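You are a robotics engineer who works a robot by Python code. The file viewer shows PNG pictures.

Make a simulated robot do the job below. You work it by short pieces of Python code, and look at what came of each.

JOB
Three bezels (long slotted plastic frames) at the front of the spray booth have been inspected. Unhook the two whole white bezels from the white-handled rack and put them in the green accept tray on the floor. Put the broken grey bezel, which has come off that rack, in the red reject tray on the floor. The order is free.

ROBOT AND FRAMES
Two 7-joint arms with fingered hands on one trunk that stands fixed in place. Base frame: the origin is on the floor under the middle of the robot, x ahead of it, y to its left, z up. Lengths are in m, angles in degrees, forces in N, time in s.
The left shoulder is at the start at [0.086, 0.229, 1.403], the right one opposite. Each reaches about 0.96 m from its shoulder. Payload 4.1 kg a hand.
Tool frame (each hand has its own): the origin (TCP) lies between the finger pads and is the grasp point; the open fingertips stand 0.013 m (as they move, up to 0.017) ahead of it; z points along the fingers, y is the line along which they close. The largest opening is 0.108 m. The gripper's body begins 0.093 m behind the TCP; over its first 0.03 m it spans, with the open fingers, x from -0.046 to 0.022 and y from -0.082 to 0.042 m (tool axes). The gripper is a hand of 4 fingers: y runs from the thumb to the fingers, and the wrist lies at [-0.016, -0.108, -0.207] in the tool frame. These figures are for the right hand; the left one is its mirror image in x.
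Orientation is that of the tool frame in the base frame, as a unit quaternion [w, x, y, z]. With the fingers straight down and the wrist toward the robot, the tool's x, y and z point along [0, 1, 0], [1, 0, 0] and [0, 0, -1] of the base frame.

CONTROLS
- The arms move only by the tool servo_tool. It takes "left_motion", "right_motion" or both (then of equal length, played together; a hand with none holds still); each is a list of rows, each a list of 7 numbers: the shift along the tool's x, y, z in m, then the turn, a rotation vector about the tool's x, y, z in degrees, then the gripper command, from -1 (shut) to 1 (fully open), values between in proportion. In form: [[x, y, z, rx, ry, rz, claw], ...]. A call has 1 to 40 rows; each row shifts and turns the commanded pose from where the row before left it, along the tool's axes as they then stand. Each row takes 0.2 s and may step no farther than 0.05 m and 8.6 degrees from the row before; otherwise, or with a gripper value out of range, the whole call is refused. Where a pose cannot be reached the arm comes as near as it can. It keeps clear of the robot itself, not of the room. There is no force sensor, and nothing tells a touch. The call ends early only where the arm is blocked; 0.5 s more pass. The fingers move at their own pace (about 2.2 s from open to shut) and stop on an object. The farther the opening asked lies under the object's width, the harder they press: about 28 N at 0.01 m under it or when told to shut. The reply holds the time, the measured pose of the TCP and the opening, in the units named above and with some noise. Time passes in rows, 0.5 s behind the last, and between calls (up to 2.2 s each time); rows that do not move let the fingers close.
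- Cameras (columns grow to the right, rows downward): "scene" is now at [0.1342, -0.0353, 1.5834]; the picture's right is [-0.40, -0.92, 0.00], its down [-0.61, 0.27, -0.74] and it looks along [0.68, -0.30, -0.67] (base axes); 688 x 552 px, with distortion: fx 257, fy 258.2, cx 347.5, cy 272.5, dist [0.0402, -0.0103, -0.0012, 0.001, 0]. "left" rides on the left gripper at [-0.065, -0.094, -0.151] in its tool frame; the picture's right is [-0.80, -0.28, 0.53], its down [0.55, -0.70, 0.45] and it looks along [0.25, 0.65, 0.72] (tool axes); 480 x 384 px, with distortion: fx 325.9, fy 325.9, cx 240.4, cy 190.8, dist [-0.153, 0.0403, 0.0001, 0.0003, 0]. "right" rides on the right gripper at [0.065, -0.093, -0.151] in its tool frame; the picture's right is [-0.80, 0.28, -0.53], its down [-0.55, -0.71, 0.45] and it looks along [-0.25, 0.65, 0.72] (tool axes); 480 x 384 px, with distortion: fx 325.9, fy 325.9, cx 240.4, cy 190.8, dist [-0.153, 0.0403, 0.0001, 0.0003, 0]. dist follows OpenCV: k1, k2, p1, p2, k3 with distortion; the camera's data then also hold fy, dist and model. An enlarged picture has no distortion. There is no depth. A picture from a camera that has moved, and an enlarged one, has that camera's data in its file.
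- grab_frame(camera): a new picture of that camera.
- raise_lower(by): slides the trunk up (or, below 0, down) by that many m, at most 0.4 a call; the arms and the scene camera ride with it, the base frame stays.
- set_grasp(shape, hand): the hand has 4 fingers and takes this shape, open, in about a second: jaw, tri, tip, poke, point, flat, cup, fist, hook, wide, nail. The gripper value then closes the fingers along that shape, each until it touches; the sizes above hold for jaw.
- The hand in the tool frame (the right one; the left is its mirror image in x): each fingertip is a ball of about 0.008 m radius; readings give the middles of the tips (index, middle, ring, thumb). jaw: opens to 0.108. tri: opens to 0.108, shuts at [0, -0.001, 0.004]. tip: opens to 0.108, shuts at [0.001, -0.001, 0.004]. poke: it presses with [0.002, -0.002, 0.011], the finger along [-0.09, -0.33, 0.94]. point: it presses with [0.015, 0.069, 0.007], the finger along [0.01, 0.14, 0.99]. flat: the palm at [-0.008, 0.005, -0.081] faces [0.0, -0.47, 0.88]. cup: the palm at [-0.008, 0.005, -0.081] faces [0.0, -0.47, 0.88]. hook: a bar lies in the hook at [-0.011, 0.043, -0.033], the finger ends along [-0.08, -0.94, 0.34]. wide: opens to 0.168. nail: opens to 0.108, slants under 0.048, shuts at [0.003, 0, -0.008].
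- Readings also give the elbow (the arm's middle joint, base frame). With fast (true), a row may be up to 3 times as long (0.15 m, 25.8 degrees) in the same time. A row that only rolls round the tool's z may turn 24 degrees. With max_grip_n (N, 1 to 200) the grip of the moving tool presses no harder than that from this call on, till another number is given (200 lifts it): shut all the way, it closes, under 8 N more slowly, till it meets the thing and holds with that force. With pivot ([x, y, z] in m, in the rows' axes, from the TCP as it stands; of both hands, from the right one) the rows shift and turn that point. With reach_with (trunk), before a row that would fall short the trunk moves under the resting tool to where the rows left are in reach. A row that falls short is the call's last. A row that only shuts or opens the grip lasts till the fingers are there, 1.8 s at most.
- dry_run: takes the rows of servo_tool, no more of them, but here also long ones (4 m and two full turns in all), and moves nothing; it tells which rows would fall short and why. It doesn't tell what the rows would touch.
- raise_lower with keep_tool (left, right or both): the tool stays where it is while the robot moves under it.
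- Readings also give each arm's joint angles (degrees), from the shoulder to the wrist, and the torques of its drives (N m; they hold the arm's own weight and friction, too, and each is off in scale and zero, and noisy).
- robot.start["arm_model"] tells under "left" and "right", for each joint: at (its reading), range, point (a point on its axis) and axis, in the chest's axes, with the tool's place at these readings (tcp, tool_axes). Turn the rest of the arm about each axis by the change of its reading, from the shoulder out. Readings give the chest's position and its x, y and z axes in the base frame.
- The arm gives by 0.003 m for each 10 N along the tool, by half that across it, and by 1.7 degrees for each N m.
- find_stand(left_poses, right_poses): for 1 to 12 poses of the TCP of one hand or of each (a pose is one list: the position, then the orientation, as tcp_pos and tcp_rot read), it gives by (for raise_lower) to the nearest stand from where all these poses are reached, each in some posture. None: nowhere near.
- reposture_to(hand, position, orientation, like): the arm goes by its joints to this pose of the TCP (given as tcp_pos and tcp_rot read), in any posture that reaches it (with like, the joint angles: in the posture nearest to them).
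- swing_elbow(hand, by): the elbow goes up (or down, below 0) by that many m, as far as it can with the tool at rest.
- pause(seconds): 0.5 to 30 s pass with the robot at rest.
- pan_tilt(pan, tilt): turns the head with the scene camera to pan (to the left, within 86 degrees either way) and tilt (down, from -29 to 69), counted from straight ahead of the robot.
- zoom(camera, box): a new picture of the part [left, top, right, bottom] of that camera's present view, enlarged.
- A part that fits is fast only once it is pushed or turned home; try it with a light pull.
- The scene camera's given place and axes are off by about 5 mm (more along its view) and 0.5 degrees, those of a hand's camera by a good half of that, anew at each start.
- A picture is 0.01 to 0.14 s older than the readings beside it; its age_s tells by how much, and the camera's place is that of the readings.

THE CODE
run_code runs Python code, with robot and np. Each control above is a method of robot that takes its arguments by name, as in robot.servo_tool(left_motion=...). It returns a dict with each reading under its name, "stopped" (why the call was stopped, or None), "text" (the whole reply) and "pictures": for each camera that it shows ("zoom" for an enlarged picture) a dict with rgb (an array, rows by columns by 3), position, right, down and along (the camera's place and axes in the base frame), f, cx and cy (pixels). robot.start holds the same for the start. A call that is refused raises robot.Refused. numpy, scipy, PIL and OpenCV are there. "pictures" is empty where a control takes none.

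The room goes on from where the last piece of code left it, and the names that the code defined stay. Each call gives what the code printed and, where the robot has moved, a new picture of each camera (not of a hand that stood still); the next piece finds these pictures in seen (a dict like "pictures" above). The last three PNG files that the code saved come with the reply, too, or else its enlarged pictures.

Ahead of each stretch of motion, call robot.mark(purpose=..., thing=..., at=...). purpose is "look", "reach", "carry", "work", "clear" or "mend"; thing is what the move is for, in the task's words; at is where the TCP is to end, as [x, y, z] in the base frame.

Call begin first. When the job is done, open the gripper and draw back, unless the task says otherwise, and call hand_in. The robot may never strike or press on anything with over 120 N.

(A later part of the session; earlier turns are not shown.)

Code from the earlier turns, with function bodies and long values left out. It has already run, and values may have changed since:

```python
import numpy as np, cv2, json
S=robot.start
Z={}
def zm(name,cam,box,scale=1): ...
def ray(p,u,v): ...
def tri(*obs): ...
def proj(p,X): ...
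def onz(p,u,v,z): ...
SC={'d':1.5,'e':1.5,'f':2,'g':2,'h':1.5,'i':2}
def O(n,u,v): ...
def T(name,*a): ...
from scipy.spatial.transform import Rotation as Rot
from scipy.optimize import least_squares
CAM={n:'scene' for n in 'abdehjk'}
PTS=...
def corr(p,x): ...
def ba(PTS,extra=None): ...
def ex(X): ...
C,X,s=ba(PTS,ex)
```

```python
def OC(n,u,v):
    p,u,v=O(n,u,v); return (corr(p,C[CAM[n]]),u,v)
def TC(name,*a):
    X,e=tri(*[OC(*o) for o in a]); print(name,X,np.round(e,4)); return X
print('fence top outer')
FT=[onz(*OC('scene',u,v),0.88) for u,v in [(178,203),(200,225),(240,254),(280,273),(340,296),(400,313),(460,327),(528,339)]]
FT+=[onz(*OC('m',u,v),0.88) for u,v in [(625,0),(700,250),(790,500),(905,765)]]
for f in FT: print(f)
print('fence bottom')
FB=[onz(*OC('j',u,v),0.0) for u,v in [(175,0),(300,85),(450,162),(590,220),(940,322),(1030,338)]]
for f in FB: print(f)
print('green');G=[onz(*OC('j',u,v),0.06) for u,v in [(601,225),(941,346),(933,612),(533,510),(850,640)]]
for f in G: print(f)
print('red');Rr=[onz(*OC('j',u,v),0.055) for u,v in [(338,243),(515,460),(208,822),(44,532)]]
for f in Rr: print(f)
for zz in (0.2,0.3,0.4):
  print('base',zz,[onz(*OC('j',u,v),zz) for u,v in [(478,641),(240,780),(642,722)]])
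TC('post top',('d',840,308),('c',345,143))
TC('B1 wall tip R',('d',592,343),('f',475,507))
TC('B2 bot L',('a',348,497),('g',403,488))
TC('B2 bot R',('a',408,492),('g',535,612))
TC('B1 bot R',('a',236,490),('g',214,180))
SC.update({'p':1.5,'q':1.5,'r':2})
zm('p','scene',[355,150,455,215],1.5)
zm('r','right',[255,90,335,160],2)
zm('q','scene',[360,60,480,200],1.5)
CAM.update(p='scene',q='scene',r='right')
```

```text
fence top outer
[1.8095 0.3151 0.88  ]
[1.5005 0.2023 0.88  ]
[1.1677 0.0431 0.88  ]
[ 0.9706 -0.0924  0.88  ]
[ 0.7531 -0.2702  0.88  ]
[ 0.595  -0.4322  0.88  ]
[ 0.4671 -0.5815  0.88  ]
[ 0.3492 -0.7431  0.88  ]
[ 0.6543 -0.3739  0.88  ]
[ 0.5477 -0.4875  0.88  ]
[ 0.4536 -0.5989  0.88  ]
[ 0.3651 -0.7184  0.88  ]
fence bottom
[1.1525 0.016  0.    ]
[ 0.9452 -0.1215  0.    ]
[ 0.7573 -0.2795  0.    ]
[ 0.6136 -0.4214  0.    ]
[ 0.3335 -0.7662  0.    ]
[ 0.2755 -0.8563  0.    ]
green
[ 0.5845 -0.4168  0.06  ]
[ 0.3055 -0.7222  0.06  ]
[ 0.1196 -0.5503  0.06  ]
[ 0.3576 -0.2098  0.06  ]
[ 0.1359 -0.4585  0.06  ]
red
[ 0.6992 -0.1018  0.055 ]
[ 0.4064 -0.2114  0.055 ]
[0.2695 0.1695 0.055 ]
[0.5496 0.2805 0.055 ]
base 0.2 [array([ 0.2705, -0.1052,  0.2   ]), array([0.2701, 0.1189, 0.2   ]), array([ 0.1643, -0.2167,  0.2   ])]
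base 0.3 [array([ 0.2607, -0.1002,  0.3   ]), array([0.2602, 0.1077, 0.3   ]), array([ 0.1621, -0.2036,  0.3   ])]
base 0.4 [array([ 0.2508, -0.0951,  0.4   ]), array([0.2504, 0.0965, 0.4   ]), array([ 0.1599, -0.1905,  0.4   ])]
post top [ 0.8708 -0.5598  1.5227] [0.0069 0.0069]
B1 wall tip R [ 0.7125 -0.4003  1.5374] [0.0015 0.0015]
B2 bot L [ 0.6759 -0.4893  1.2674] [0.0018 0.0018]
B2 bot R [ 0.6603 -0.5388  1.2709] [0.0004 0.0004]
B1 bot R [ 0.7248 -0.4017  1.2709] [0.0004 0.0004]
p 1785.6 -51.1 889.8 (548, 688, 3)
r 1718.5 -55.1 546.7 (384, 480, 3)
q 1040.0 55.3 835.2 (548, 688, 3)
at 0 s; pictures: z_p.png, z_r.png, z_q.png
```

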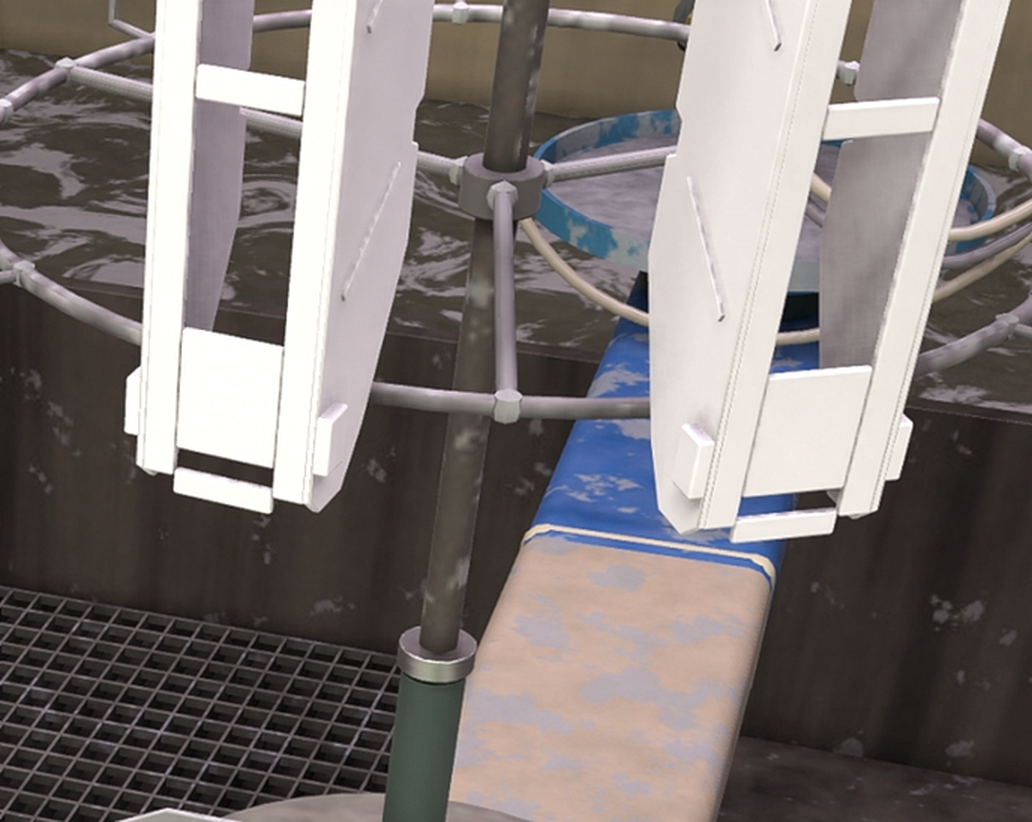

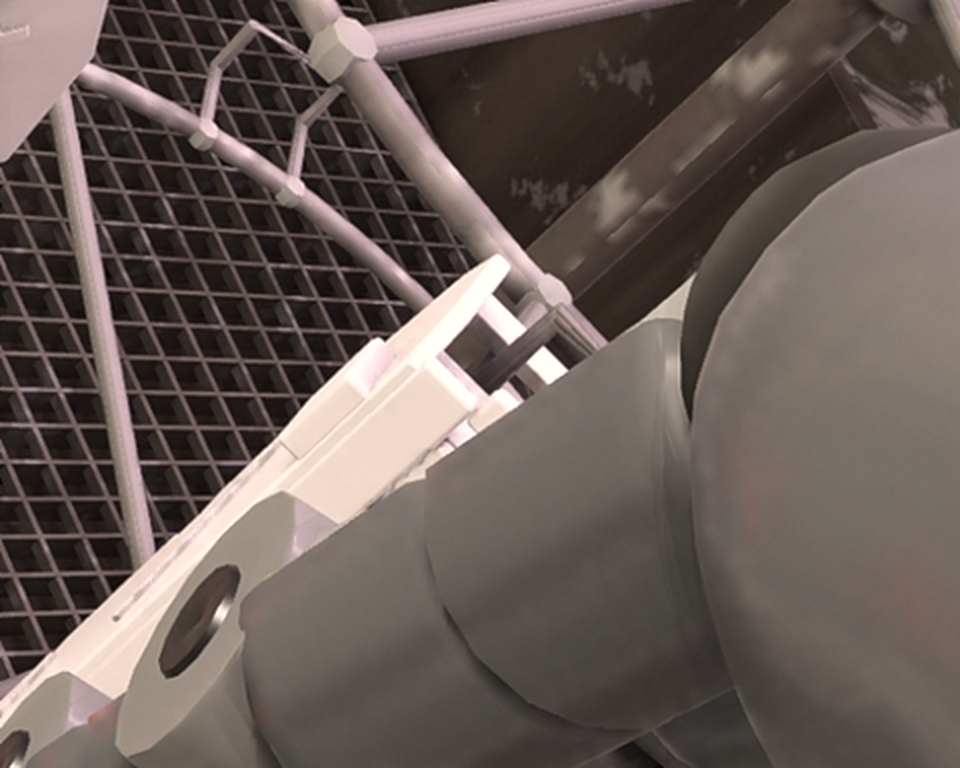

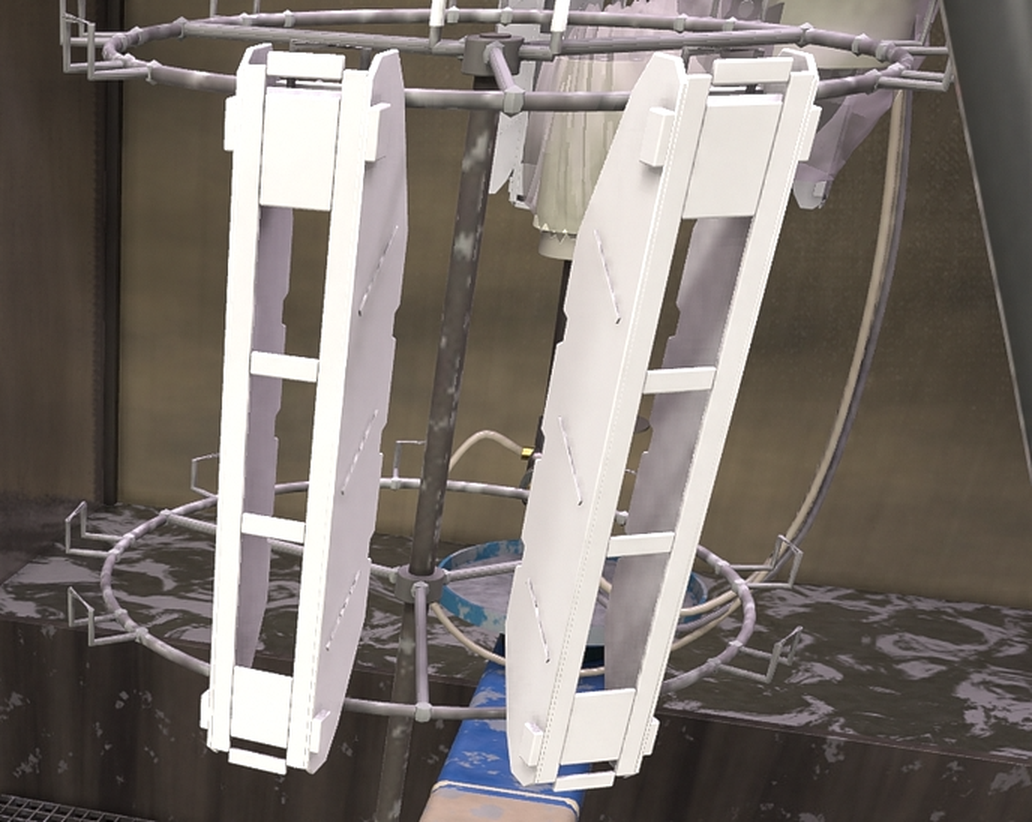

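```python
AM=S['arm_model']
def fk(h,q,chest=np.array([0.0041,-0.0004,1.3688]),full=False):
    m=AM[h];R=np.eye(3);t=np.zeros(3);pts=[];axs=[]
    for i in range(7):
        a=np.array(m['axis'][i]);a=a/np.linalg.norm(a);p=np.array(m['point'][i])
        pts.append(R@p+t);axs.append(R@a)
        Ri=Rot.from_rotvec(a*np.radians(q[i]-m['at'][i])).as_matrix()
        t=t+R@(p-Ri@p);R=R@Ri
    P=R@np.array(m['tcp'])+t+chest+[0.005,0,-0.003];Rt=R@np.array(m['tool_axes']).T
    if full: return P,Rt,np.array(pts)+chest,np.array(axs)
    return P,Rt
def ik(h,P,R,dz,q0,w=1e-3):
    lo,hi=np.array(AM[h]['range']).T;ch=np.array([0.0041,-0.0004,1.3688+dz])
    def f(q):
        p,r=fk(h,q,ch);return np.r_[p-P,0.3*Rot.from_matrix(r@R.T).as_rotvec(),w*np.radians(q-q0)]
    s=least_squares(f,np.clip(q0,lo+2.1,hi-2.1),bounds=(lo+2,hi-2),x_scale=30)
    return s.x,np.linalg.norm(s.fun[:6])
def quat(R):
    x=Rot.from_matrix(R).as_quat();return [x[3],x[0],x[1],x[2]]
def q2R(q): return Rot.from_quat([q[1],q[2],q[3],q[0]]).as_matrix()
def frame(y,z):
    z=np.array(z,float);z/=np.linalg.norm(z);y=np.array(y,float);y-=z*(y@z);y/=np.linalg.norm(y);return np.stack([np.cross(y,z),y,z],1)
def az(a): return np.array([np.cos(np.radians(a)),np.sin(np.radians(a)),0])
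def rt(R,ax,deg): return R@Rot.from_euler(ax,deg,degrees=True).as_matrix()
def pose(P,R): return [float(v) for v in list(P)+quat(R)]
for h in ['left','right']:
    P,R,pts,axs=fk(h,S[h+'_joint angles'],full=True);print(h,P,quat(R),pts)
    print('reach',[round(float(np.linalg.norm(fk(h,[0,0,0,e,0,0,0],full=True)[2][5]-fk(h,[0,0,0,e,0,0,0],full=True)[2][1])),3) for e in (2,10,20,30,45,60,90,120,144)])
UP=np.array([0,0,1.])
post=np.array([0.8676,-0.5548,0]);n1=az(-52.9);n2=az(-12.9)
B1=post-n1*(0.219-0.022)+UP*1.40;B2=post-n2*(0.219-0.022)+UP*1.40
gc=np.array([0.335,-0.468,0.03]);gy=az(47.6-90)
Rg=frame(gy,-UP)
def fs(**k):
    r=robot.find_stand(**k);print(r['text'])
print('L B1');fs(left_poses=[pose(B1,frame(az(-52.9+90),n1))])
print('L green');fs(left_poses=[pose(gc-gy*0.06,Rg)])
print('R B2');fs(right_poses=[pose(B2,frame(az(-12.9-90),n2))])
print('R green');fs(right_poses=[pose(gc+gy*0.04,Rg)])
print('R B2+green');fs(right_poses=[pose(gc+gy*0.04,Rg),pose(B2,frame(az(-12.9-90),n2))])
print('R B1 nat');fs(right_poses=[pose(B1,frame(az(-52.9-90),n1))])
print('R B1 flip');fs(right_poses=[pose(B1,frame(az(-52.9+90),n1))])
print('R red');fs(right_poses=[pose([0.481,0.0,0.05],frame(az(21),-UP))])
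```

```text
left [ 0.4878 -0.0124  1.5762] [np.float64(0.002226332996253692), np.float64(0.7063789538934543), np.float64(0.7078292860493856), np.float64(0.0012323751847411219)] [[0.0699 0.1658 1.3692]
 [0.0862 0.2288 1.4037]
 [0.1596 0.2675 1.4831]
 [0.334  0.3286 1.6797]
 [0.3438 0.2254 1.7175]
 [0.3735 0.0038 1.7857]
 [0.4068 0.0039 1.7419]]
reach [0.717, 0.719, 0.716, 0.708, 0.686, 0.653, 0.554, 0.419, 0.292]
right [ 0.3768 -0.435   1.6212] [np.float64(0.0019021214661347015), np.float64(0.707044434432527), np.float64(0.7071660677048996), np.float64(0.0008380684372583341)] [[ 0.0699 -0.1655  1.3694]
 [ 0.0805 -0.2271  1.4083]
 [ 0.1367 -0.1874  1.5003]
 [ 0.2666 -0.1233  1.7279]
 [ 0.2583 -0.2259  1.7675]
 [ 0.2628 -0.4508  1.8307]
 [ 0.2961 -0.451   1.7869]]
reach [0.717, 0.719, 0.716, 0.708, 0.686, 0.653, 0.554, 0.419, 0.292]
L B1
by: None
L green
by: None
R B2
by: 0.0
R green
by: -0.7
R B2+green
by: None
R B1 nat
by: 0.0
R B1 flip
by: 0.0
R red
by: -0.7
at 0 s; pictures: scene
```

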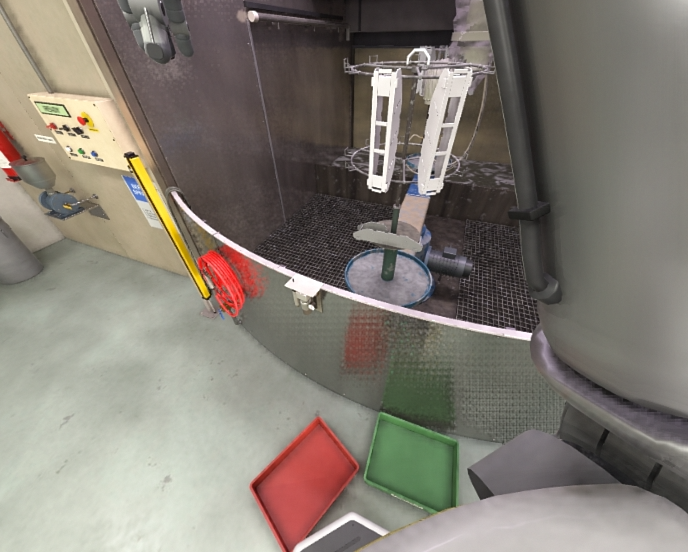

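```python
rng=np.random.default_rng(0)
lo,hi=np.array(AM['right']['range']).T
def sols(P,R,dz,n=40):
    out=[]
    for i in range(n):
        q0=rng.uniform(lo,hi);q,e=ik('right',P,R,dz,q0,1e-4)
        if e<2e-3:
            el=fk('right',q,np.array([0.0041,-0.0004,1.3688+dz]),True)[2][3]
            out.append((min((q-lo).min(),(hi-q).min()),q,el))
    out.sort(key=lambda a:-a[0]);return out
def show(name,P,R,dz,k=6):
    print(name,dz)
    for m,q,el in sols(P,R,dz)[:k]: print('  ',round(m),np.round(q),el.round(2))
R2=frame(az(-12.9-90),n2);R1n=frame(az(-52.9-90),n1);R1f=frame(az(-52.9+90),n1)
show('B2',B2,R2,0);show('B2',B2,R2,-0.35);show('B1n',B1,R1n,-0.3);show('B1f',B1,R1f,-0.3)
show('green',gc+gy*0.04,Rg,-0.65)
gn=az(43.2-90);gs=-az(43.2)
Pg=np.array([0.9159,-0.3975,1.04])+gs*0.16
Rgr=rt(frame(gn,-UP),'y',30);print(Rgr)
show('grey',Pg,Rgr,-0.2)
def rows_between(P0,R0,P1,R1,n,g):
    rv=Rot.from_matrix(R0.T@R1).as_rotvec();out=[];R=R0.copy()
    for i in range(n):
        out.append(list(R.T@(P1-P0)/n)+list(np.degrees(rv)/n)+[g]);R=R@Rot.from_rotvec(rv/n).as_matrix()
    return [[float(v) for v in r] for r in out]
P0=np.array(S['right_tcp_pos']);R0=q2R(S['right_tcp_rot'])
r=robot.dry_run(right_motion=rows_between(P0,R0,B2-n2*0.1,R2,16,0.5));print(r)
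r=robot.dry_run(right_motion=rows_between(P0,R0,B1-n1*0.1,R1f,16,0.5));print(r['text'])
r=robot.dry_run(right_motion=rows_between(P0,R0,B1-n1*0.1,R1n,20,0.5));print(r['text'])
```

```text
B2 0
   34 [ 38.  12.  17. 110. -43. -68. 113.] [ 0.34 -0.3   1.1 ]
   34 [ 37.  14.  15. 110. -43. -69. 115.] [ 0.34 -0.31  1.1 ]
   34 [ 33.  26.   5. 110. -38. -78. 127.] [ 0.31 -0.39  1.11]
   33 [ 32.  32.  -0. 111. -35. -82. 133.] [ 0.3  -0.42  1.12]
   29 [ 31.  41.  -6. 112. -31. -86. 141.] [ 0.29 -0.46  1.14]
   19 [  90.   88. -108.  121.    6.  -96. -151.] [ 0.25 -0.57  1.49]
B2 -0.35
   38 [ 89.  19.  28.  83. -48. -77.  88.] [ 0.47 -0.25  1.07]
   37 [ 89.  20.  27.  83. -47. -78.  89.] [ 0.47 -0.26  1.07]
   35 [ 88.  22.  24.  83. -45. -80.  90.] [ 0.47 -0.27  1.07]
   35 [ 95.  12.  41.  82. -57. -69.  81.] [ 0.47 -0.2   1.1 ]
   33 [ 98.  10.  45.  82. -60. -66.  79.] [ 0.47 -0.18  1.11]
   29 [ 84.  29.  15.  84. -37. -86.  97.] [ 0.47 -0.32  1.06]
B1n -0.3
   29 [ 96.   6.  29.  61.  74.  86. -62.] [ 0.46 -0.16  1.14]
   28 [ 100.    6.   47.   35. -122.  -85.  144.] [ 0.46 -0.16  1.16]
   27 [  98.    8.   37.   34. -113.  -88.  143.] [ 0.46 -0.17  1.16]
   27 [ 98.   4.  35.  60.  68.  83. -60.] [ 0.46 -0.14  1.15]
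   26 [  98.    9.   34.   34. -109.  -89.  142.] [ 0.47 -0.17  1.16]
   26 [ 99.   3.  38.  60.  66.  82. -60.] [ 0.46 -0.13  1.15]
B1f -0.3
   46 [112.  76. -83.  98.  34. -64. -13.] [ 0.3  -0.5   1.27]
   43 [ 95.  70. -57.  96.  30. -72. -25.] [ 0.34 -0.5   1.22]
   40 [ 89.  65. -45.  95.  27. -75. -31.] [ 0.36 -0.48  1.19]
   39 [ 89.  65. -44.  95.  26. -76. -32.] [ 0.37 -0.48  1.19]
   38 [ 130.   76. -109.   98.   37.  -56.   -2.] [ 0.26 -0.49  1.32]
   30 [ 80.  37.  -7.  90.   4. -85. -64.] [ 0.45 -0.36  1.1 ]
green -0.65
   56 [ -9.  52. -50.  86. -18. -47. 116.] [ 0.04 -0.53  0.47]
   54 [-12.  49. -44.  85. -18. -47. 110.] [ 0.02 -0.51  0.45]
   48 [-18.  34. -22.  85. -18. -44.  85.] [-0.02 -0.44  0.4 ]
   47 [-19.  30. -18.  85. -18. -43.  80.] [-0.03 -0.42  0.4 ]
   47 [-19.  28. -15.  85. -18. -43.  76.] [-0.03 -0.41  0.39]
   46 [-19.  23.  -9.  85. -17. -42.  68.] [-0.03 -0.38  0.38]
[[ 0.6313  0.6845  0.3645]
 [ 0.5928 -0.729   0.3423]
 [ 0.5     0.     -0.866 ]]
grey -0.2
   59 [ 63.  76. -61.  85.  59. -53.  92.] [ 0.3  -0.56  1.19]
   58 [ 67.  77. -67.  86.  61. -50.  94.] [ 0.3  -0.56  1.21]
   58 [ 75.  79. -81.  86.  63. -45.  98.] [ 0.3  -0.56  1.24]
   56 [  69.   76.  -63.   62. -101.   49. -116.] [ 0.31 -0.55  1.21]
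   55 [  65.   74.  -53.   62. -106.   52. -117.] [ 0.31 -0.55  1.19]
   55 [ 82.  79. -92.  86.  64. -41. 100.] [ 0.3  -0.55  1.26]
{'stopped': None, 'text': 'right hand would fall short: row 8, 9, 10, 11, 12, 13, 14, 15, 16 (row 8: joint 4 at its end (1 is at the shoulder); short by 0.006 m and 2.0 degrees; another posture of the arm reaches the last pose; with reach_with the robot looks for a place from which the rows are in reach)\nright fingertips at the last pose, as now bent (base frame): [[0.566, -0.548, 1.409], [0.566, -0.549, 1.39], [0.562, -0.548, 1.372], [0.591, -0.428, 1.394]]', 'right hand would fall short': 'row 8, 9, 10, 11, 12, 13, 14, 15, 16 (row 8: joint 4 at its end (1 is at the shoulder); short by 0.006 m and 2.0 degrees; another posture of the arm reaches the last pose; with reach_with the robot looks for a place from which the rows are in reach)', 'right fingertips at the last pose, as now bent (base frame)': [[0.566, -0.548, 1.409], [0.566, -0.549, 1.39], [0.562, -0.548, 1.372], [0.591, -0.428, 1.394]], 'pictures': {}}
right hand would fall short: row 3, 4, 5, 6, 7, 8, 9, 10, 11, 12, 13, 14, 15, 16 (row 3: the arm would meet the robot's body; short by 0.012 m and 3.0 degrees; another posture of the arm reaches the last pose; with reach_with the robot looks for a place from which the rows are in reach)
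right fingertips at the last pose, as now bent (base frame): [[0.737, -0.283, 1.392], [0.738, -0.282, 1.411], [0.735, -0.279, 1.429], [0.638, -0.355, 1.408]]
right hand would fall short: row 6, 8, 9, 10, 11, 12, 13, 14, 15, 16, 17, 18, 19, 20 (row 6: the arm would meet the robot's body; short by 0.006 m and 2.0 degrees; another posture of the arm reaches the last pose; with reach_with the robot looks for a place from which the rows are in reach)
right fingertips at the last pose, as now bent (base frame): [[0.64, -0.357, 1.41], [0.639, -0.357, 1.391], [0.636, -0.354, 1.373], [0.736, -0.281, 1.394]]
at 0 s; pictures: scene
```

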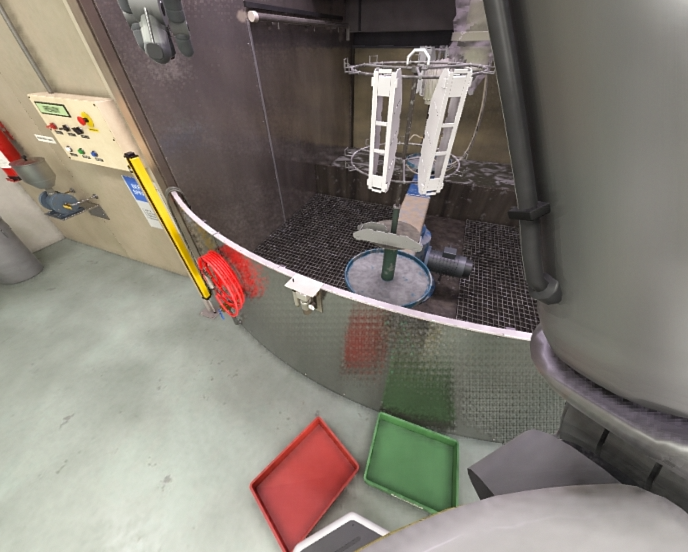

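```python
q0=np.array(S['right_joint angles'])
def chest(dz): return np.array([0.0041,-0.0004,1.3688+dz])
def jpath(qa,qb,dz,n=21):
    return [fk('right',qa+(qb-qa)*t,chest(dz),True) for t in np.linspace(0,1,n)]
def dev(path):
    P=np.array([p[0] for p in path]);a,b=P[0],P[-1];d=b-a
    t=np.clip((P-a)@d/(d@d),0,1);return np.linalg.norm(P-a-np.outer(t,d),axis=1).max(),np.linalg.norm(P[:,:2]-post[:2],axis=1).min(),np.linalg.norm(np.diff(P,axis=0),axis=1).sum()
for name,Pp,Rp in [('B2',B2-n2*0.14,R2),('B1f',B1-n1*0.14,R1f),('B1n',B1-n1*0.14,R1n)]:
  for dz in (0,-0.15,-0.3):
    out=[]
    for m,q,el in sols(Pp,Rp,dz,30):
        if m>10: out.append((dev(jpath(q0,q,dz)),m,q,el))
    out.sort(key=lambda a:a[0][0])
    print(name,dz)
    for neg in (True,False):
        for d,m,q,el in [o for o in out if (o[2][5]<0)==neg][:2]: print('   ',np.round(d,2),round(m),q.round(),el.round(2))
```

```text
B2 0
B2 -0.15
    [0.29 0.34 1.02] 14 [ 69.   1.  33. 130. -48. -84.  67.] [ 0.45 -0.18  1.1 ]
    [0.31 0.34 1.12] 14 [ 61.  11.  23. 130. -44. -94.  79.] [ 0.44 -0.26  1.07]
    [0.34 0.34 1.09] 15 [ -29.  119.   59.  126. -143.  100.   -4.] [ 0.12 -0.57  1.41]
    [0.34 0.34 1.08] 14 [ -42.  118.   73.  126. -145.  101.   -6.] [ 0.13 -0.57  1.4 ]
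B2 -0.3
    [0.2  0.34 0.62] 12 [158.  -4. 117. 111. -69. -19.  16.] [ 0.23 -0.02  1.4 ]
    [0.26 0.34 0.79] 12 [124. -11.  77. 111. -69. -50.  41.] [ 0.38 -0.02  1.25]
    [0.36 0.34 1.15] 18 [ -26.  123.   72.  107. -136.   97.  -25.] [ 0.13 -0.55  1.29]
    [0.37 0.34 1.17] 14 [ -50.  122.  101.  108. -142.  101.  -29.] [ 0.15 -0.56  1.27]
B1f 0
    [0.39 0.34 1.68] 18 [ 45.  33. -29. 126. -20. -92. -39.] [ 0.37 -0.4   1.17]
    [0.43 0.34 1.78] 17 [ 49.  43. -37. 127. -16. -94. -27.] [ 0.37 -0.44  1.22]
B1f -0.15
    [0.42 0.34 1.56] 14 [  64.   26.  -16.  120.  -12. -101.  -56.] [ 0.44 -0.33  1.11]
    [0.43 0.34 1.6 ] 13 [  64.   30.  -19.  120.  -10. -102.  -52.] [ 0.44 -0.35  1.12]
    [0.41 0.34 1.34] 11 [  93.   70.  -51.  118. -151.   92.  161.] [ 0.34 -0.5   1.36]
B1f -0.3
    [0.41 0.34 1.28] 20 [ 90.   1.  15.  99. -31. -95. -91.] [ 0.46 -0.13  1.09]
    [0.45 0.34 1.44] 13 [  85.   17.   -2.  102.  -15. -102.  -74.] [ 0.48 -0.23  1.09]
    [0.08 0.32 0.38] 10 [ 98. -13.  50. 113. 142.  85.  54.] [ 0.43 -0.05  1.11]
    [0.11 0.32 0.43] 11 [ 88.   3.  31. 111. 153.  96.  70.] [ 0.47 -0.15  1.08]
B1n 0
    [0.37 0.26 1.45] 13 [  55.  -10.    7.   76. -104. -101.  143.] [ 0.39 -0.13  1.16]
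    [0.09 0.32 0.52] 13 [ 53. -10.   1.  99.  72. 100. -60.] [ 0.38 -0.12  1.15]
B1n -0.15
    [0.4  0.28 1.41] 12 [  72.   -3.    8.   71. -101. -103.  130.] [ 0.44 -0.14  1.12]
    [0.1  0.33 0.47] 12 [ 71. -11.  11.  95.  68.  94. -71.] [ 0.42 -0.09  1.11]
    [0.11 0.33 0.49] 16 [ 71.  -7.   7.  95.  71.  98. -72.] [ 0.43 -0.11  1.11]
B1n -0.3
    [0.44 0.29 1.37] 14 [  92.    1.   15.   55. -101. -101.  126.] [ 0.46 -0.13  1.11]
    [0.44 0.3  1.39] 12 [  92.    3.   11.   55.  -98. -103.  125.] [ 0.46 -0.14  1.11]
    [0.15 0.34 0.52] 14 [ 90.   1.   9.  80.  76. 101. -78.] [ 0.46 -0.13  1.09]
at 0 s; pictures: none, as the robot has not moved
```

```python
def pj(qa,qb,dz,n=9):
    pa=jpath(qa,qb,dz,n);print('dev',np.round(dev(jpath(qa,qb,dz)),3))
    for P,R,pts,ax in pa: print('  tcp',P.round(2),'z',R[:,2].round(2),'x',R[:,0].round(2),'wr',pts[5].round(2),'el',pts[3].round(2))
qa,e=ik('right',B1-n1*0.12,R1n,0,np.array([53,-10,1,99,72,100,-60.]));print(qa,e)
pj(q0,qa,0)
qg,e=ik('right',B1,R1n,0,qa);print('grasp',qg,e)
qp,e=ik('right',gc+gy*0.055+UP*0.08,Rg,-0.64,np.array([-9,40,-35,86,-18,-47,100.]));print('place',qp,e)
pj(qa,qp,0)
qb,e=ik('right',B2-n2*0.10,R2,-0.1,np.array([50,20,10,125,-44,-90,100.]));print('B2pre',qb,e)
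pj(q0,qb,-0.1)
pj(qb,qp,-0.1)
for dz in (0,-0.1,-0.2,-0.3):
    show('B1n pre',B1-n1*0.10,R1n,dz,3)
```

```text
[ 53.3935  -8.4097   2.5627  97.6684  73.7719  99.1429 -59.106 ] 2.449473888527883e-07
dev [0.098 0.303 0.525]
  tcp [ 0.38 -0.43  1.62] z [ 0. -0. -1.] x [-0.  1. -0.] wr [ 0.26 -0.45  1.83] el [ 0.27 -0.12  1.73]
  tcp [ 0.38 -0.47  1.62] z [-0.14 -0.34 -0.93] x [-0.13  0.94 -0.33] wr [ 0.3  -0.42  1.84] el [ 0.33 -0.12  1.68]
  tcp [ 0.39 -0.49  1.63] z [-0.28 -0.64 -0.72] x [-0.37  0.76 -0.53] wr [ 0.35 -0.38  1.83] el [ 0.39 -0.12  1.62]
  tcp [ 0.41 -0.49  1.64] z [-0.32 -0.85 -0.41] x [-0.67  0.51 -0.54] wr [ 0.41 -0.34  1.81] el [ 0.43 -0.12  1.55]
  tcp [ 0.45 -0.48  1.64] z [-0.24 -0.97 -0.09] x [-0.91  0.26 -0.32] wr [ 0.48 -0.28  1.77] el [ 0.45 -0.12  1.47]
  tcp [ 0.51 -0.45  1.62] z [-0.04 -0.99  0.15] x [-1.    0.06  0.07] wr [ 0.54 -0.23  1.7 ] el [ 0.46 -0.13  1.38]
  tcp [ 0.58 -0.41  1.58] z [ 0.21 -0.95  0.24] x [-0.85 -0.06  0.52] wr [ 0.6  -0.18  1.61] el [ 0.45 -0.13  1.3 ]
  tcp [ 0.64 -0.36  1.5 ] z [ 0.45 -0.87  0.18] x [-0.49 -0.07  0.87] wr [ 0.63 -0.12  1.5 ] el [ 0.43 -0.13  1.23]
  tcp [ 0.68 -0.3   1.4 ] z [ 0.6 -0.8 -0. ] x [0. 0. 1.] wr [ 0.63 -0.07  1.39] el [ 0.38 -0.13  1.16]
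grasp [ 58.8013   1.4314  11.7792  84.1437  83.9834  93.5339 -50.6069] 2.3974516046307263e-06
place [-16.8513  50.6933 -33.0806  98.9782 -10.3945 -53.0028  96.9301] 2.192819071485205e-06
dev [0.226 0.302 1.064]
  tcp [ 0.68 -0.3   1.4 ] z [ 0.6 -0.8 -0. ] x [0. 0. 1.] wr [ 0.63 -0.07  1.39] el [ 0.38 -0.13  1.16]
  tcp [ 0.67 -0.32  1.44] z [ 0.57 -0.64  0.51] x [-0.21  0.49  0.85] wr [ 0.64 -0.13  1.31] el [ 0.36 -0.19  1.11]
  tcp [ 0.69 -0.29  1.44] z [ 0.65 -0.19  0.74] x [-0.37  0.77  0.52] wr [ 0.63 -0.2   1.24] el [ 0.33 -0.25  1.08]
  tcp [ 0.71 -0.24  1.38] z [0.77 0.29 0.57] x [-0.52  0.8   0.3 ] wr [ 0.6  -0.25  1.17] el [ 0.28 -0.31  1.05]
  tcp [ 0.73 -0.21  1.24] z [0.8  0.59 0.13] x [-0.59  0.74  0.32] wr [ 0.55 -0.3   1.11] el [ 0.23 -0.36  1.04]
  tcp [ 0.7  -0.22  1.08] z [ 0.68  0.64 -0.37] x [-0.45  0.75  0.48] wr [ 0.5  -0.35  1.06] el [ 0.17 -0.41  1.04]
  tcp [ 0.63 -0.28  0.92] z [ 0.44  0.51 -0.74] x [-0.09  0.84  0.53] wr [ 0.43 -0.39  1.02] el [ 0.1  -0.45  1.05]
  tcp [ 0.51 -0.39  0.8 ] z [ 0.19  0.28 -0.94] x [0.34 0.88 0.34] wr [ 0.36 -0.42  0.98] el [ 0.05 -0.49  1.08]
  tcp [ 0.38 -0.51  0.75] z [ 0. -0. -1.] x [0.67 0.74 0.  ] wr [ 0.28 -0.44  0.96] el [-0.01 -0.52  1.12]
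B2pre [ 46.5253  19.1746  14.3647 126.9438 -38.1266 -91.9939  98.377 ] 8.571818170949412e-07
dev [0.312 0.295 1.212]
  tcp [ 0.38 -0.43  1.52] z [ 0. -0. -1.] x [-0.  1. -0.] wr [ 0.26 -0.45  1.73] el [ 0.27 -0.12  1.63]
  tcp [ 0.29 -0.55  1.47] z [-0.47 -0.22 -0.85] x [ 0.35  0.84 -0.41] wr [ 0.29 -0.46  1.69] el [ 0.34 -0.14  1.58]
  tcp [ 0.18 -0.6   1.51] z [-0.88 -0.24 -0.41] x [ 0.25  0.5  -0.83] wr [ 0.31 -0.47  1.65] el [ 0.4  -0.17  1.52]
  tcp [ 0.12 -0.58  1.62] z [-0.98 -0.08  0.19] x [-0.21  0.19 -0.96] wr [ 0.32 -0.46  1.62] el [ 0.44 -0.19  1.45]
  tcp [ 0.17 -0.53  1.73] z [-0.68  0.12  0.72] x [-0.72  0.04 -0.69] wr [ 0.33 -0.45  1.58] el [ 0.47 -0.22  1.37]
  tcp [ 0.31 -0.48  1.77] z [-0.11  0.24  0.96] x [-0.99  0.05 -0.13] wr [ 0.35 -0.43  1.55] el [ 0.48 -0.25  1.29]
  tcp [ 0.46 -0.46  1.71] z [0.48 0.21 0.85] x [-0.88  0.12  0.47] wr [ 0.37 -0.4   1.5 ] el [ 0.46 -0.28  1.2 ]
  tcp [ 0.56 -0.47  1.57] z [0.88 0.02 0.47] x [-0.47  0.13  0.87] wr [ 0.39 -0.37  1.45] el [ 0.43 -0.3   1.12]
  tcp [ 0.58 -0.49  1.4 ] z [ 0.97 -0.22 -0.  ] x [-0.  0.  1.] wr [ 0.4  -0.34  1.39] el [ 0.38 -0.33  1.05]
dev [0.185 0.211 0.894]
  tcp [ 0.58 -0.49  1.4 ] z [ 0.97 -0.22 -0.  ] x [-0.  0.  1.] wr [ 0.4  -0.34  1.39] el [ 0.38 -0.33  1.05]
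  tcp [ 0.62 -0.48  1.35] z [ 0.97 -0.18 -0.13] x [0.16 0.16 0.97] wr [ 0.43 -0.34  1.35] el [ 0.35 -0.36  1.02]
  tcp [ 0.66 -0.47  1.28] z [ 0.95 -0.14 -0.28] x [0.31 0.31 0.9 ] wr [ 0.45 -0.34  1.29] el [ 0.3  -0.39  1.  ]
  tcp [ 0.68 -0.46  1.19] z [ 0.89 -0.11 -0.45] x [0.45 0.43 0.78] wr [ 0.47 -0.35  1.23] el [ 0.25 -0.42  0.98]
  tcp [ 0.68 -0.46  1.08] z [ 0.79 -0.08 -0.61] x [0.55 0.53 0.64] wr [ 0.47 -0.36  1.15] el [ 0.2  -0.45  0.97]
  tcp [ 0.65 -0.46  0.97] z [ 0.64 -0.06 -0.77] x [0.63 0.61 0.48] wr [ 0.45 -0.38  1.07] el [ 0.15 -0.47  0.97]
  tcp [ 0.59 -0.47  0.85] z [ 0.45 -0.04 -0.89] x [0.67 0.67 0.32] wr [ 0.42 -0.4   0.99] el [ 0.09 -0.49  0.98]
  tcp [ 0.5  -0.49  0.74] z [ 0.24 -0.02 -0.97] x [0.69 0.71 0.15] wr [ 0.36 -0.42  0.92] el [ 0.04 -0.51  1.  ]
  tcp [ 0.38 -0.51  0.65] z [ 0. -0. -1.] x [0.67 0.74 0.  ] wr [ 0.28 -0.44  0.86] el [-0.01 -0.52  1.02]
B1n pre 0
   12 [  57.  -11.   16.   72. -107.  -94.  146.] [ 0.39 -0.12  1.17]
   11 [  56.   -2.    3.   72.  -95. -104.  144.] [ 0.4  -0.17  1.17]
   7 [  56.    1.   -2.   72.  -90. -108.  144.] [ 0.41 -0.19  1.18]
B1n pre -0.1
   15 [ 66.  -8.  11.  94.  73.  94. -65.] [ 0.42 -0.12  1.13]
   13 [ 65.  -1.   3.  94.  79. 102. -68.] [ 0.43 -0.16  1.13]
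   10 [ 68. -13.  18.  94.  67.  88. -63.] [ 0.41 -0.09  1.13]
B1n pre -0.2
   19 [ 78.  -4.  14.  88.  73.  94. -71.] [ 0.45 -0.12  1.11]
   17 [ 79.  -6.  16.  88.  72.  92. -71.] [ 0.45 -0.11  1.11]
   17 [  81.   -6.   25.   64. -110.  -92.  132.] [ 0.45 -0.11  1.12]
B1n pre -0.3
   21 [ 92.  -1.  19.  76.  73.  94. -73.] [ 0.46 -0.12  1.1 ]
   21 [  95.   -2.   32.   52. -114.  -92.  131.] [ 0.46 -0.11  1.12]
   21 [ 93.  -2.  22.  76.  70.  91. -72.] [ 0.45 -0.11  1.1 ]
at 0 s; pictures: none, as the robot has not moved
```

```python
from scipy.spatial.transform import Slerp
def poses_to_rows(P0,R0,poses,gs):
    out=[];P,R=P0,R0
    if np.isscalar(gs): gs=[gs]*len(poses)
    for (P1,R1),g in zip(poses,gs):
        out.append([float(v) for v in list(R.T@(P1-P))+list(np.degrees(Rot.from_matrix(R.T@R1).as_rotvec()))+[g]]);P,R=P1,R1
    return out
def resample(poses,dl=0.045,da=8.0,ease=True):
    P=np.array([p for p,_ in poses]);Rs=Rot.from_matrix(np.array([r for _,r in poses]))
    c=np.maximum(np.linalg.norm(np.diff(P,axis=0),axis=1)/dl,np.degrees((Rs[:-1].inv()*Rs[1:]).magnitude())/da)+1e-9
    s=np.r_[0,np.cumsum(c)];L=s[-1]
    n=int(np.ceil(L+(1.0 if ease else 0)))
    w=np.ones(n)
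    if ease and n>=3: w[0]=w[-1]=0.5
    t=np.cumsum(w)/w.sum()*L;t[-1]=L
    sl=Slerp(s,Rs)
    return [(np.array([np.interp(x,s,P[:,k]) for k in range(3)]),sl(min(x,L)).as_matrix()) for x in t]
def dry(rows):
    r=robot.dry_run(right_motion=rows);print(len(rows),'rows:',r['text'].split('\n')[0]);return r
Rv=frame(az(-45-90),az(-45));Pv=np.array([0.62,-0.29,1.42])
for qq in ([53,-10,1,99,72,100,-60.],[50,5,-5,105,80,105,-60.]):
    qa,e=ik('right',Pv,Rv,0,np.array(qq));print(qa.round(),e,np.round(dev(jpath(q0,qa,0)),3))
    pa=[(p[0],p[1]) for p in jpath(q0,qa,0,41)];pa[0]=(P0,R0)
    ps=resample(pa)
    ps2=ps+[(B1-n1*0.07,R1n),(B1,R1n),(B1+UP*0.03,R1n),(B1+UP*0.03-n1*0.07,R1n)]
    dry(poses_to_rows(P0,R0,ps2,0.5));print(len(ps))
```

```text
[ 47. -11.  -2. 116.  76.  94. -71.] 2.6206318172295676e-06 [0.077 0.348 0.483]
34 rows: every row is in reach
30
[ 48.  -1. -10. 116.  81. 105. -73.] 1.8700252485633904e-06 [0.081 0.35  0.513]
34 rows: right hand would fall short: row 11 (row 11: the arm would meet the robot's body; short by 0.004 m and 3.0 degrees; another posture of the arm reaches the last pose; with reach_with the robot looks for a place from which the rows are in reach)
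30
at 0 s; pictures: scene
```

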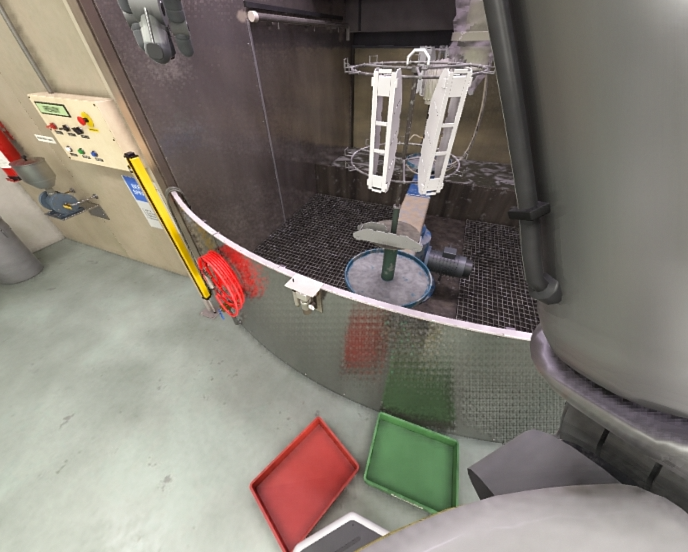

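```python
gx=az(47.6)
for pit in (0,10,20):
  Rgr1=rt(R1n,'y',-pit)
  qg,e=ik('right',B1,Rgr1,0,np.array([58,1,11,84,84,93,-50.]));print('pitch',pit,'z',Rgr1[:,2].round(2),'grasp',qg.round(),round(e,4))
  for off in (0.055,-0.055):
    for dz in (-0.62,-0.7):
      for qi in ([-10,30,-15,85,150,45,-80.],[0,60,-55,85,150,45,-60.]):
        q,e=ik('right',gc+gy*off,rt(Rg,'y',-pit),dz,np.array(qi));print('   ',off,dz,q.round(),round(e,4))
def chain(pit,off,dzs):
    Rq=rt(R1n,'y',-pit);Rp=rt(Rg,'y',-pit)
    qa,e=ik('right',Pv,Rv,0,np.array([53,-10,1,99,72,100,-60.]))
    pa=[(p[0],p[1]) for p in jpath(q0,qa,0,15)][1:]
    pa+=[(B1-n1*0.07,Rq),(B1,Rq),(B1+UP*0.03,Rq),(B1+UP*0.03-n1*0.07,Rq)]
    sl=Slerp([0,1],Rot.from_matrix([Rq,Rp]))
    Pp=gc+gy*off-UP*dzs
    pa+=[(np.array([0.58,-0.30,1.33]),sl(0.2).as_matrix()),(np.array([0.48,-0.33,1.12]),sl(0.55).as_matrix()),(Pp+UP*0.2,sl(0.9).as_matrix()),(Pp+UP*0.08,Rp),(Pp,Rp)]
    dry(poses_to_rows(P0,R0,pa,0.5))
for pit in (0,15):
    for off in (0.055,-0.055): print(pit,off);chain(pit,off,-0.66)
```

```text
pitch 0 z [ 0.6 -0.8  0. ] grasp [ 59.   1.  12.  84.  84.  94. -51.] 0.0
    0.055 -0.62 [ -8.  46. -33.  82. 162.  43. -80.] 0.0419
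    0.055 -0.62 [ -8.  46. -33.  82. 162.  44. -79.] 0.0419
    0.055 -0.7 [  33.   69. -105.   99.  162.   55.  -24.] 0.061
    0.055 -0.7 [  33.   69. -106.   99.  162.   55.  -24.] 0.061
    -0.055 -0.62 [-19.  42. -28.  95. 162.  51. -86.] 0.0138
    -0.055 -0.62 [-19.  42. -28.  95. 162.  51. -86.] 0.0138
    -0.055 -0.7 [-24.  49. -27. 111. 162.  61. -85.] 0.0327
    -0.055 -0.7 [-24.  49. -28. 111. 162.  61. -85.] 0.0327
pitch 10 z [ 0.59 -0.79 -0.17] grasp [ 63.   1.  16.  84.  86.  97. -59.] 0.0
    0.055 -0.62 [ -12.    8.   22.   83.  162.   43. -151.] 0.0204
    0.055 -0.62 [ -12.    8.   22.   83.  162.   43. -151.] 0.0204
    0.055 -0.7 [ -11.   -3.   34.   99.  162.   53. -169.] 0.0337
    0.055 -0.7 [ -11.   -3.   34.   99.  162.   53. -169.] 0.0337
    -0.055 -0.62 [ -25.   18.    0.   95.  162.   51. -128.] 0.0011
    -0.055 -0.62 [ -25.   19.   -0.   95.  162.   51. -127.] 0.0012
    -0.055 -0.7 [ -30.   14.    5.  111.  162.   60. -137.] 0.0171
    -0.055 -0.7 [ -30.   14.    5.  111.  162.   60. -137.] 0.0171
pitch 20 z [ 0.57 -0.75 -0.34] grasp [ 67.   1.  20.  82.  88. 102. -67.] 0.0
    0.055 -0.62 [ -10.   24.   -0.   82.  162.   58. -132.] 0.0
    0.055 -0.62 [ -10.   24.   -0.   82.  162.   58. -132.] 0.0
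    0.055 -0.7 [ -14.   10.   19.   99.  162.   62. -157.] 0.0001
    0.055 -0.7 [ -14.   10.   19.   99.  162.   62. -157.] 0.0001
    -0.055 -0.62 [ -15.   34.  -24.   94.  162.   71. -108.] 0.0
    -0.055 -0.62 [ -14.   35.  -25.   94.  162.   71. -107.] 0.0
    -0.055 -0.7 [ -23.   29.  -10.  110.  162.   76. -125.] 0.0
    -0.055 -0.7 [ -23.   29.  -10.  110.  162.   76. -125.] 0.0
0 0.055
23 rows: right hand would fall short: row 20, 21, 22, 23 (row 20: joint 4 at its end (1 is at the shoulder); short by 0.12 m and 23.0 degrees; another posture of the arm reaches the last pose; with reach_with the robot looks for a place from which the rows are in reach)
0 -0.055
23 rows: right hand would fall short: row 20, 21, 22, 23 (row 20: joint 4 at its end (1 is at the shoulder); short by 0.12 m and 23.0 degrees; another posture of the arm reaches the last pose; with reach_with the robot looks for a place from which the rows are in reach)
15 0.055
23 rows: right hand would fall short: row 20, 21, 22, 23 (row 20: joint 4 at its end (1 is at the shoulder); short by 0.068 m and 13.0 degrees; another posture of the arm reaches the last pose; with reach_with the robot looks for a place from which the rows are in reach)
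15 -0.055
23 rows: right hand would fall short: row 20, 21, 22, 23 (row 20: joint 4 at its end (1 is at the shoulder); short by 0.068 m and 13.0 degrees; another posture of the arm reaches the last pose; with reach_with the robot looks for a place from which the rows are in reach)
at 0 s; pictures: scene
```

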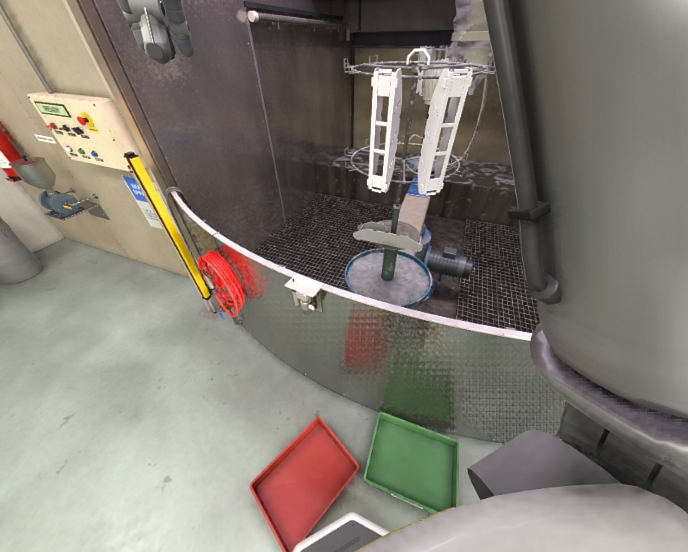

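```python
HAND=np.array([[x,y,z] for x in(-0.051,0.025) for y in(-0.07,0.078) for z in(-0.03,0.012)]+[[x,y,-0.12] for x in(-0.051,0.025) for y in(-0.082,0.045)]+[[0.085,-0.093,-0.151],[0,0,0]])
def bez(qs,n=41):
    out=[]
    for t in np.linspace(0,1,n):
        a=[np.array(q,float) for q in qs]
        while len(a)>1: a=[a[i]*(1-t)+a[i+1]*t for i in range(len(a)-1)]
        out.append(a[0])
    return out
def jposes(qs,dz,Pa,Ra,Pb,Rb):
    pa=[fk('right',q,chest(dz)) for q in qs];n=len(pa)
    dPa,dPb=Pa-pa[0][0],Pb-pa[-1][0]
    ra=Rot.from_matrix(Ra@pa[0][1].T).as_rotvec();rb=Rot.from_matrix(Rb@pa[-1][1].T).as_rotvec()
    out=[]
    for i,(P,R) in enumerate(pa):
        t=i/(n-1);U,_,Vt=np.linalg.svd(Rot.from_rotvec(ra*(1-t)+rb*t).as_matrix()@R)
        out.append((P+dPa*(1-t)+dPb*t,U@Vt))
    return out
Ppre=B1-n1*0.09
qpre,e=ik('right',Ppre,R1n,0,np.array([55,-7,5,94,75,97,-58.]));print(qpre.round(),e)
qa,e=ik('right',Pv,Rv,0,np.array([53,-10,1,99,72,100,-60.]))
qm=qa*0.8+q0*0.2; qm[3]=122
pa=jposes(bez([q0,qm,qpre]),0,P0,R0,Ppre,R1n)
ps=resample(pa)
for P,R in ps[::2]+[ps[-1]]:
    H=P+HAND@R.T;print(P.round(3),R[:,2].round(2),'min radial',np.linalg.norm(H[:,:2]-post[:2],axis=1).min().round(3))
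rows1=poses_to_rows(P0,R0,ps,0.574)
dry(rows1)
dry(poses_to_rows(P0,R0,ps+[(B1,R1n),(B1+UP*0.03,R1n),(B1+UP*0.03-n1*0.07,R1n)],0.574));
```

```text
[ 55.  -7.   6.  95.  76.  97. -57.] 1.262238828877887e-07
[ 0.377 -0.444  1.616] [-0.03 -0.06 -1.  ] min radial 0.416
[ 0.372 -0.471  1.605] [-0.13 -0.31 -0.94] min radial 0.413
[ 0.369 -0.488  1.602] [-0.23 -0.52 -0.83] min radial 0.408
[ 0.372 -0.498  1.606] [-0.3  -0.69 -0.66] min radial 0.402
[ 0.38  -0.5    1.613] [-0.32 -0.82 -0.47] min radial 0.394
[ 0.395 -0.497  1.619] [-0.31 -0.91 -0.28] min radial 0.385
[ 0.418 -0.487  1.623] [-0.25 -0.96 -0.1 ] min radial 0.376
[ 0.446 -0.474  1.622] [-0.15 -0.99  0.06] min radial 0.364
[ 0.479 -0.456  1.615] [-0.03 -0.98  0.18] min radial 0.348
[ 0.516 -0.436  1.6  ] [ 0.12 -0.96  0.25] min radial 0.311
[ 0.554 -0.413  1.577] [ 0.26 -0.93  0.27] min radial 0.285
[ 0.593 -0.389  1.544] [ 0.39 -0.89  0.25] min radial 0.272
[ 0.631 -0.364  1.501] [ 0.5  -0.85  0.18] min radial 0.271
[ 0.668 -0.341  1.448] [ 0.58 -0.81  0.09] min radial 0.278
[ 0.694 -0.326  1.4  ] [ 0.6 -0.8 -0. ] min radial 0.284
[ 0.694 -0.326  1.4  ] [ 0.6 -0.8 -0. ] min radial 0.284
29 rows: every row is in reach
32 rows: every row is in reach
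at 0 s; pictures: scene
```

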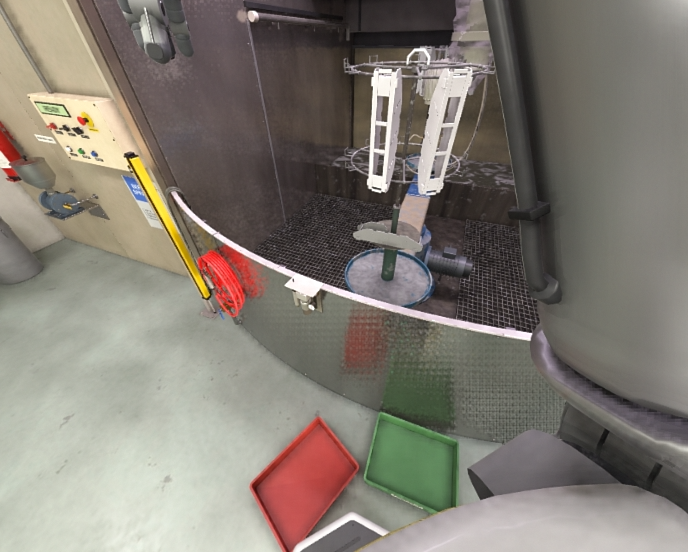

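```python
def rep(r):
    global last
    last=r
    print('stopped:',r['stopped']);print('t',r['time_s'],'tcp',r['right_tcp_pos'],r['right_tcp_rot'],'w',r['right_gripper_width']);print('q',r['right_joint angles'],'elbow',r['right_elbow'],'chest',r['chest position']);print('tq',r['right_joint torques'])
    for l in r['text'].split('\n'):
        if 'short' in l or 'block' in l: print(l)
def cur(): return np.array(last['right_tcp_pos']),q2R(last['right_tcp_rot'])
def L3(p): return [round(float(v),3) for v in p]
robot.mark(purpose='reach',thing='left white bezel',at=L3(Ppre))
r=robot.servo_tool(right_motion=rows1);rep(r);print(r['text'])
Pc,Rc=Ppre.copy(),R1n.copy()
```

```text
stopped: None
t 7.6 tcp [0.6919, -0.3277, 1.3995] [0.314, 0.633, -0.314, 0.634] w 0.084
q [54.0, -2.0, 0.7, 96.2, 80.1, 102.0, -58.6] elbow [0.3994, -0.1718, 1.1599] chest [0.0058, 0.0003, 1.3679]
tq [31.72, 4.04, 0.18, 8.31, -0.55, -0.88, 0.19]
time_s: 7.6
left_tcp_pos: [0.4872, -0.013, 1.5754]
left_tcp_rot: [-0.001, 0.706, 0.708, 0.0]
left_gripper_width: 0.1078
left_shape: jaw
left_fingertips: [[-0.0087, 0.0611, 0.004], [0.0102, 0.0613, 0.0046], [0.0281, 0.0622, 0.0002], [0.0074, -0.061, 0.0022]]
left_joint angles: [131.2, 48.9, -66.5, 108.1, 103.2, -99.5, 90.4]
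left_joint torques: [16.16, 4.12, 7.12, -5.1, -1.65, 0.15, -0.07]
left_elbow: [0.3351, 0.3282, 1.6774]
right_tcp_pos: [0.6919, -0.3277, 1.3995]
right_tcp_rot: [0.314, 0.633, -0.314, 0.634]
right_gripper_width: 0.084
right_shape: jaw
right_fingertips: [[0.0077, 0.05, 0.0051], [-0.0103, 0.0501, 0.0038], [-0.0271, 0.0513, 0.0001], [-0.0062, -0.05, 0.0026]]
right_joint angles: [54.0, -2.0, 0.7, 96.2, 80.1, 102.0, -58.6]
right_joint torques: [31.72, 4.04, 0.18, 8.31, -0.55, -0.88, 0.19]
right_elbow: [0.3994, -0.1718, 1.1599]
right joints allow a turn about the tool's z of: [130.0, -150.0]
trunk travel left (down, up): [-0.875, 0.065]
chest position: [0.0058, 0.0003, 1.3679]
chest axes: [[1.0, 0.0, -0.0041], [0.0, 1.0, -0.0001], [0.0041, 0.0001, 1.0]]
head pan, tilt: [-23.7, 41.7]
at 8 s; pictures: scene, right
```

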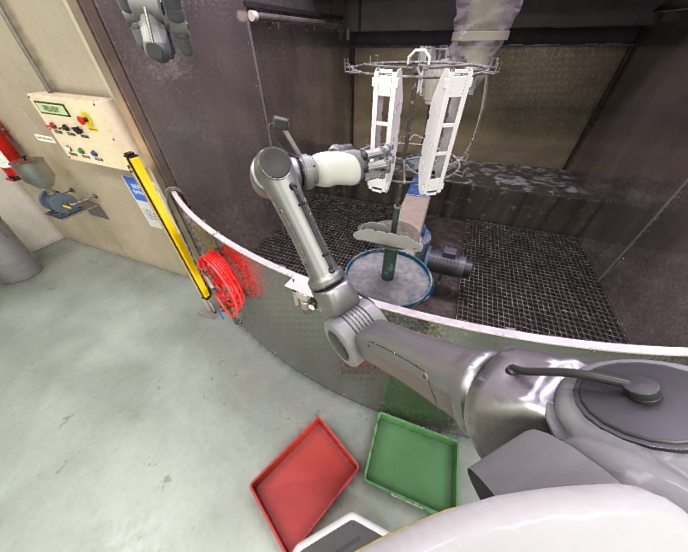

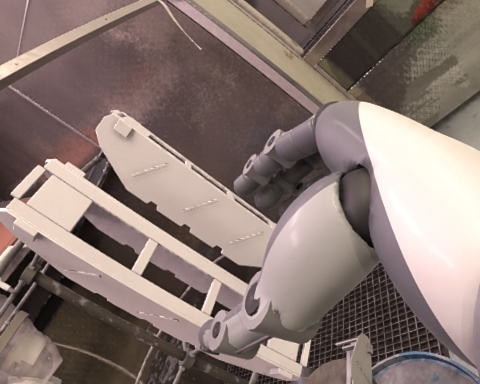

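```python
Z['right1']=seen['right'];CAM['right1']='right';Z['scene1']=seen['scene'];CAM['scene1']='scene'
SC.update({'s':2,'t':2,'u':2});CAM.update(s='right',t='right',u='right')
zm('s','right',[0,140,170,290],2)
zm('t','right',[80,95,280,275],2)
zm('u','right',[120,230,380,384],2)
```

```text
s 757.7 631.3 129.2 (384, 480, 3)
t 660.9 370.5 204.5 (384, 480, 3)
u 555.1 221.5 3.7 (384, 480, 3)
at 8 s; pictures: z_s.png, z_t.png, z_u.png
```

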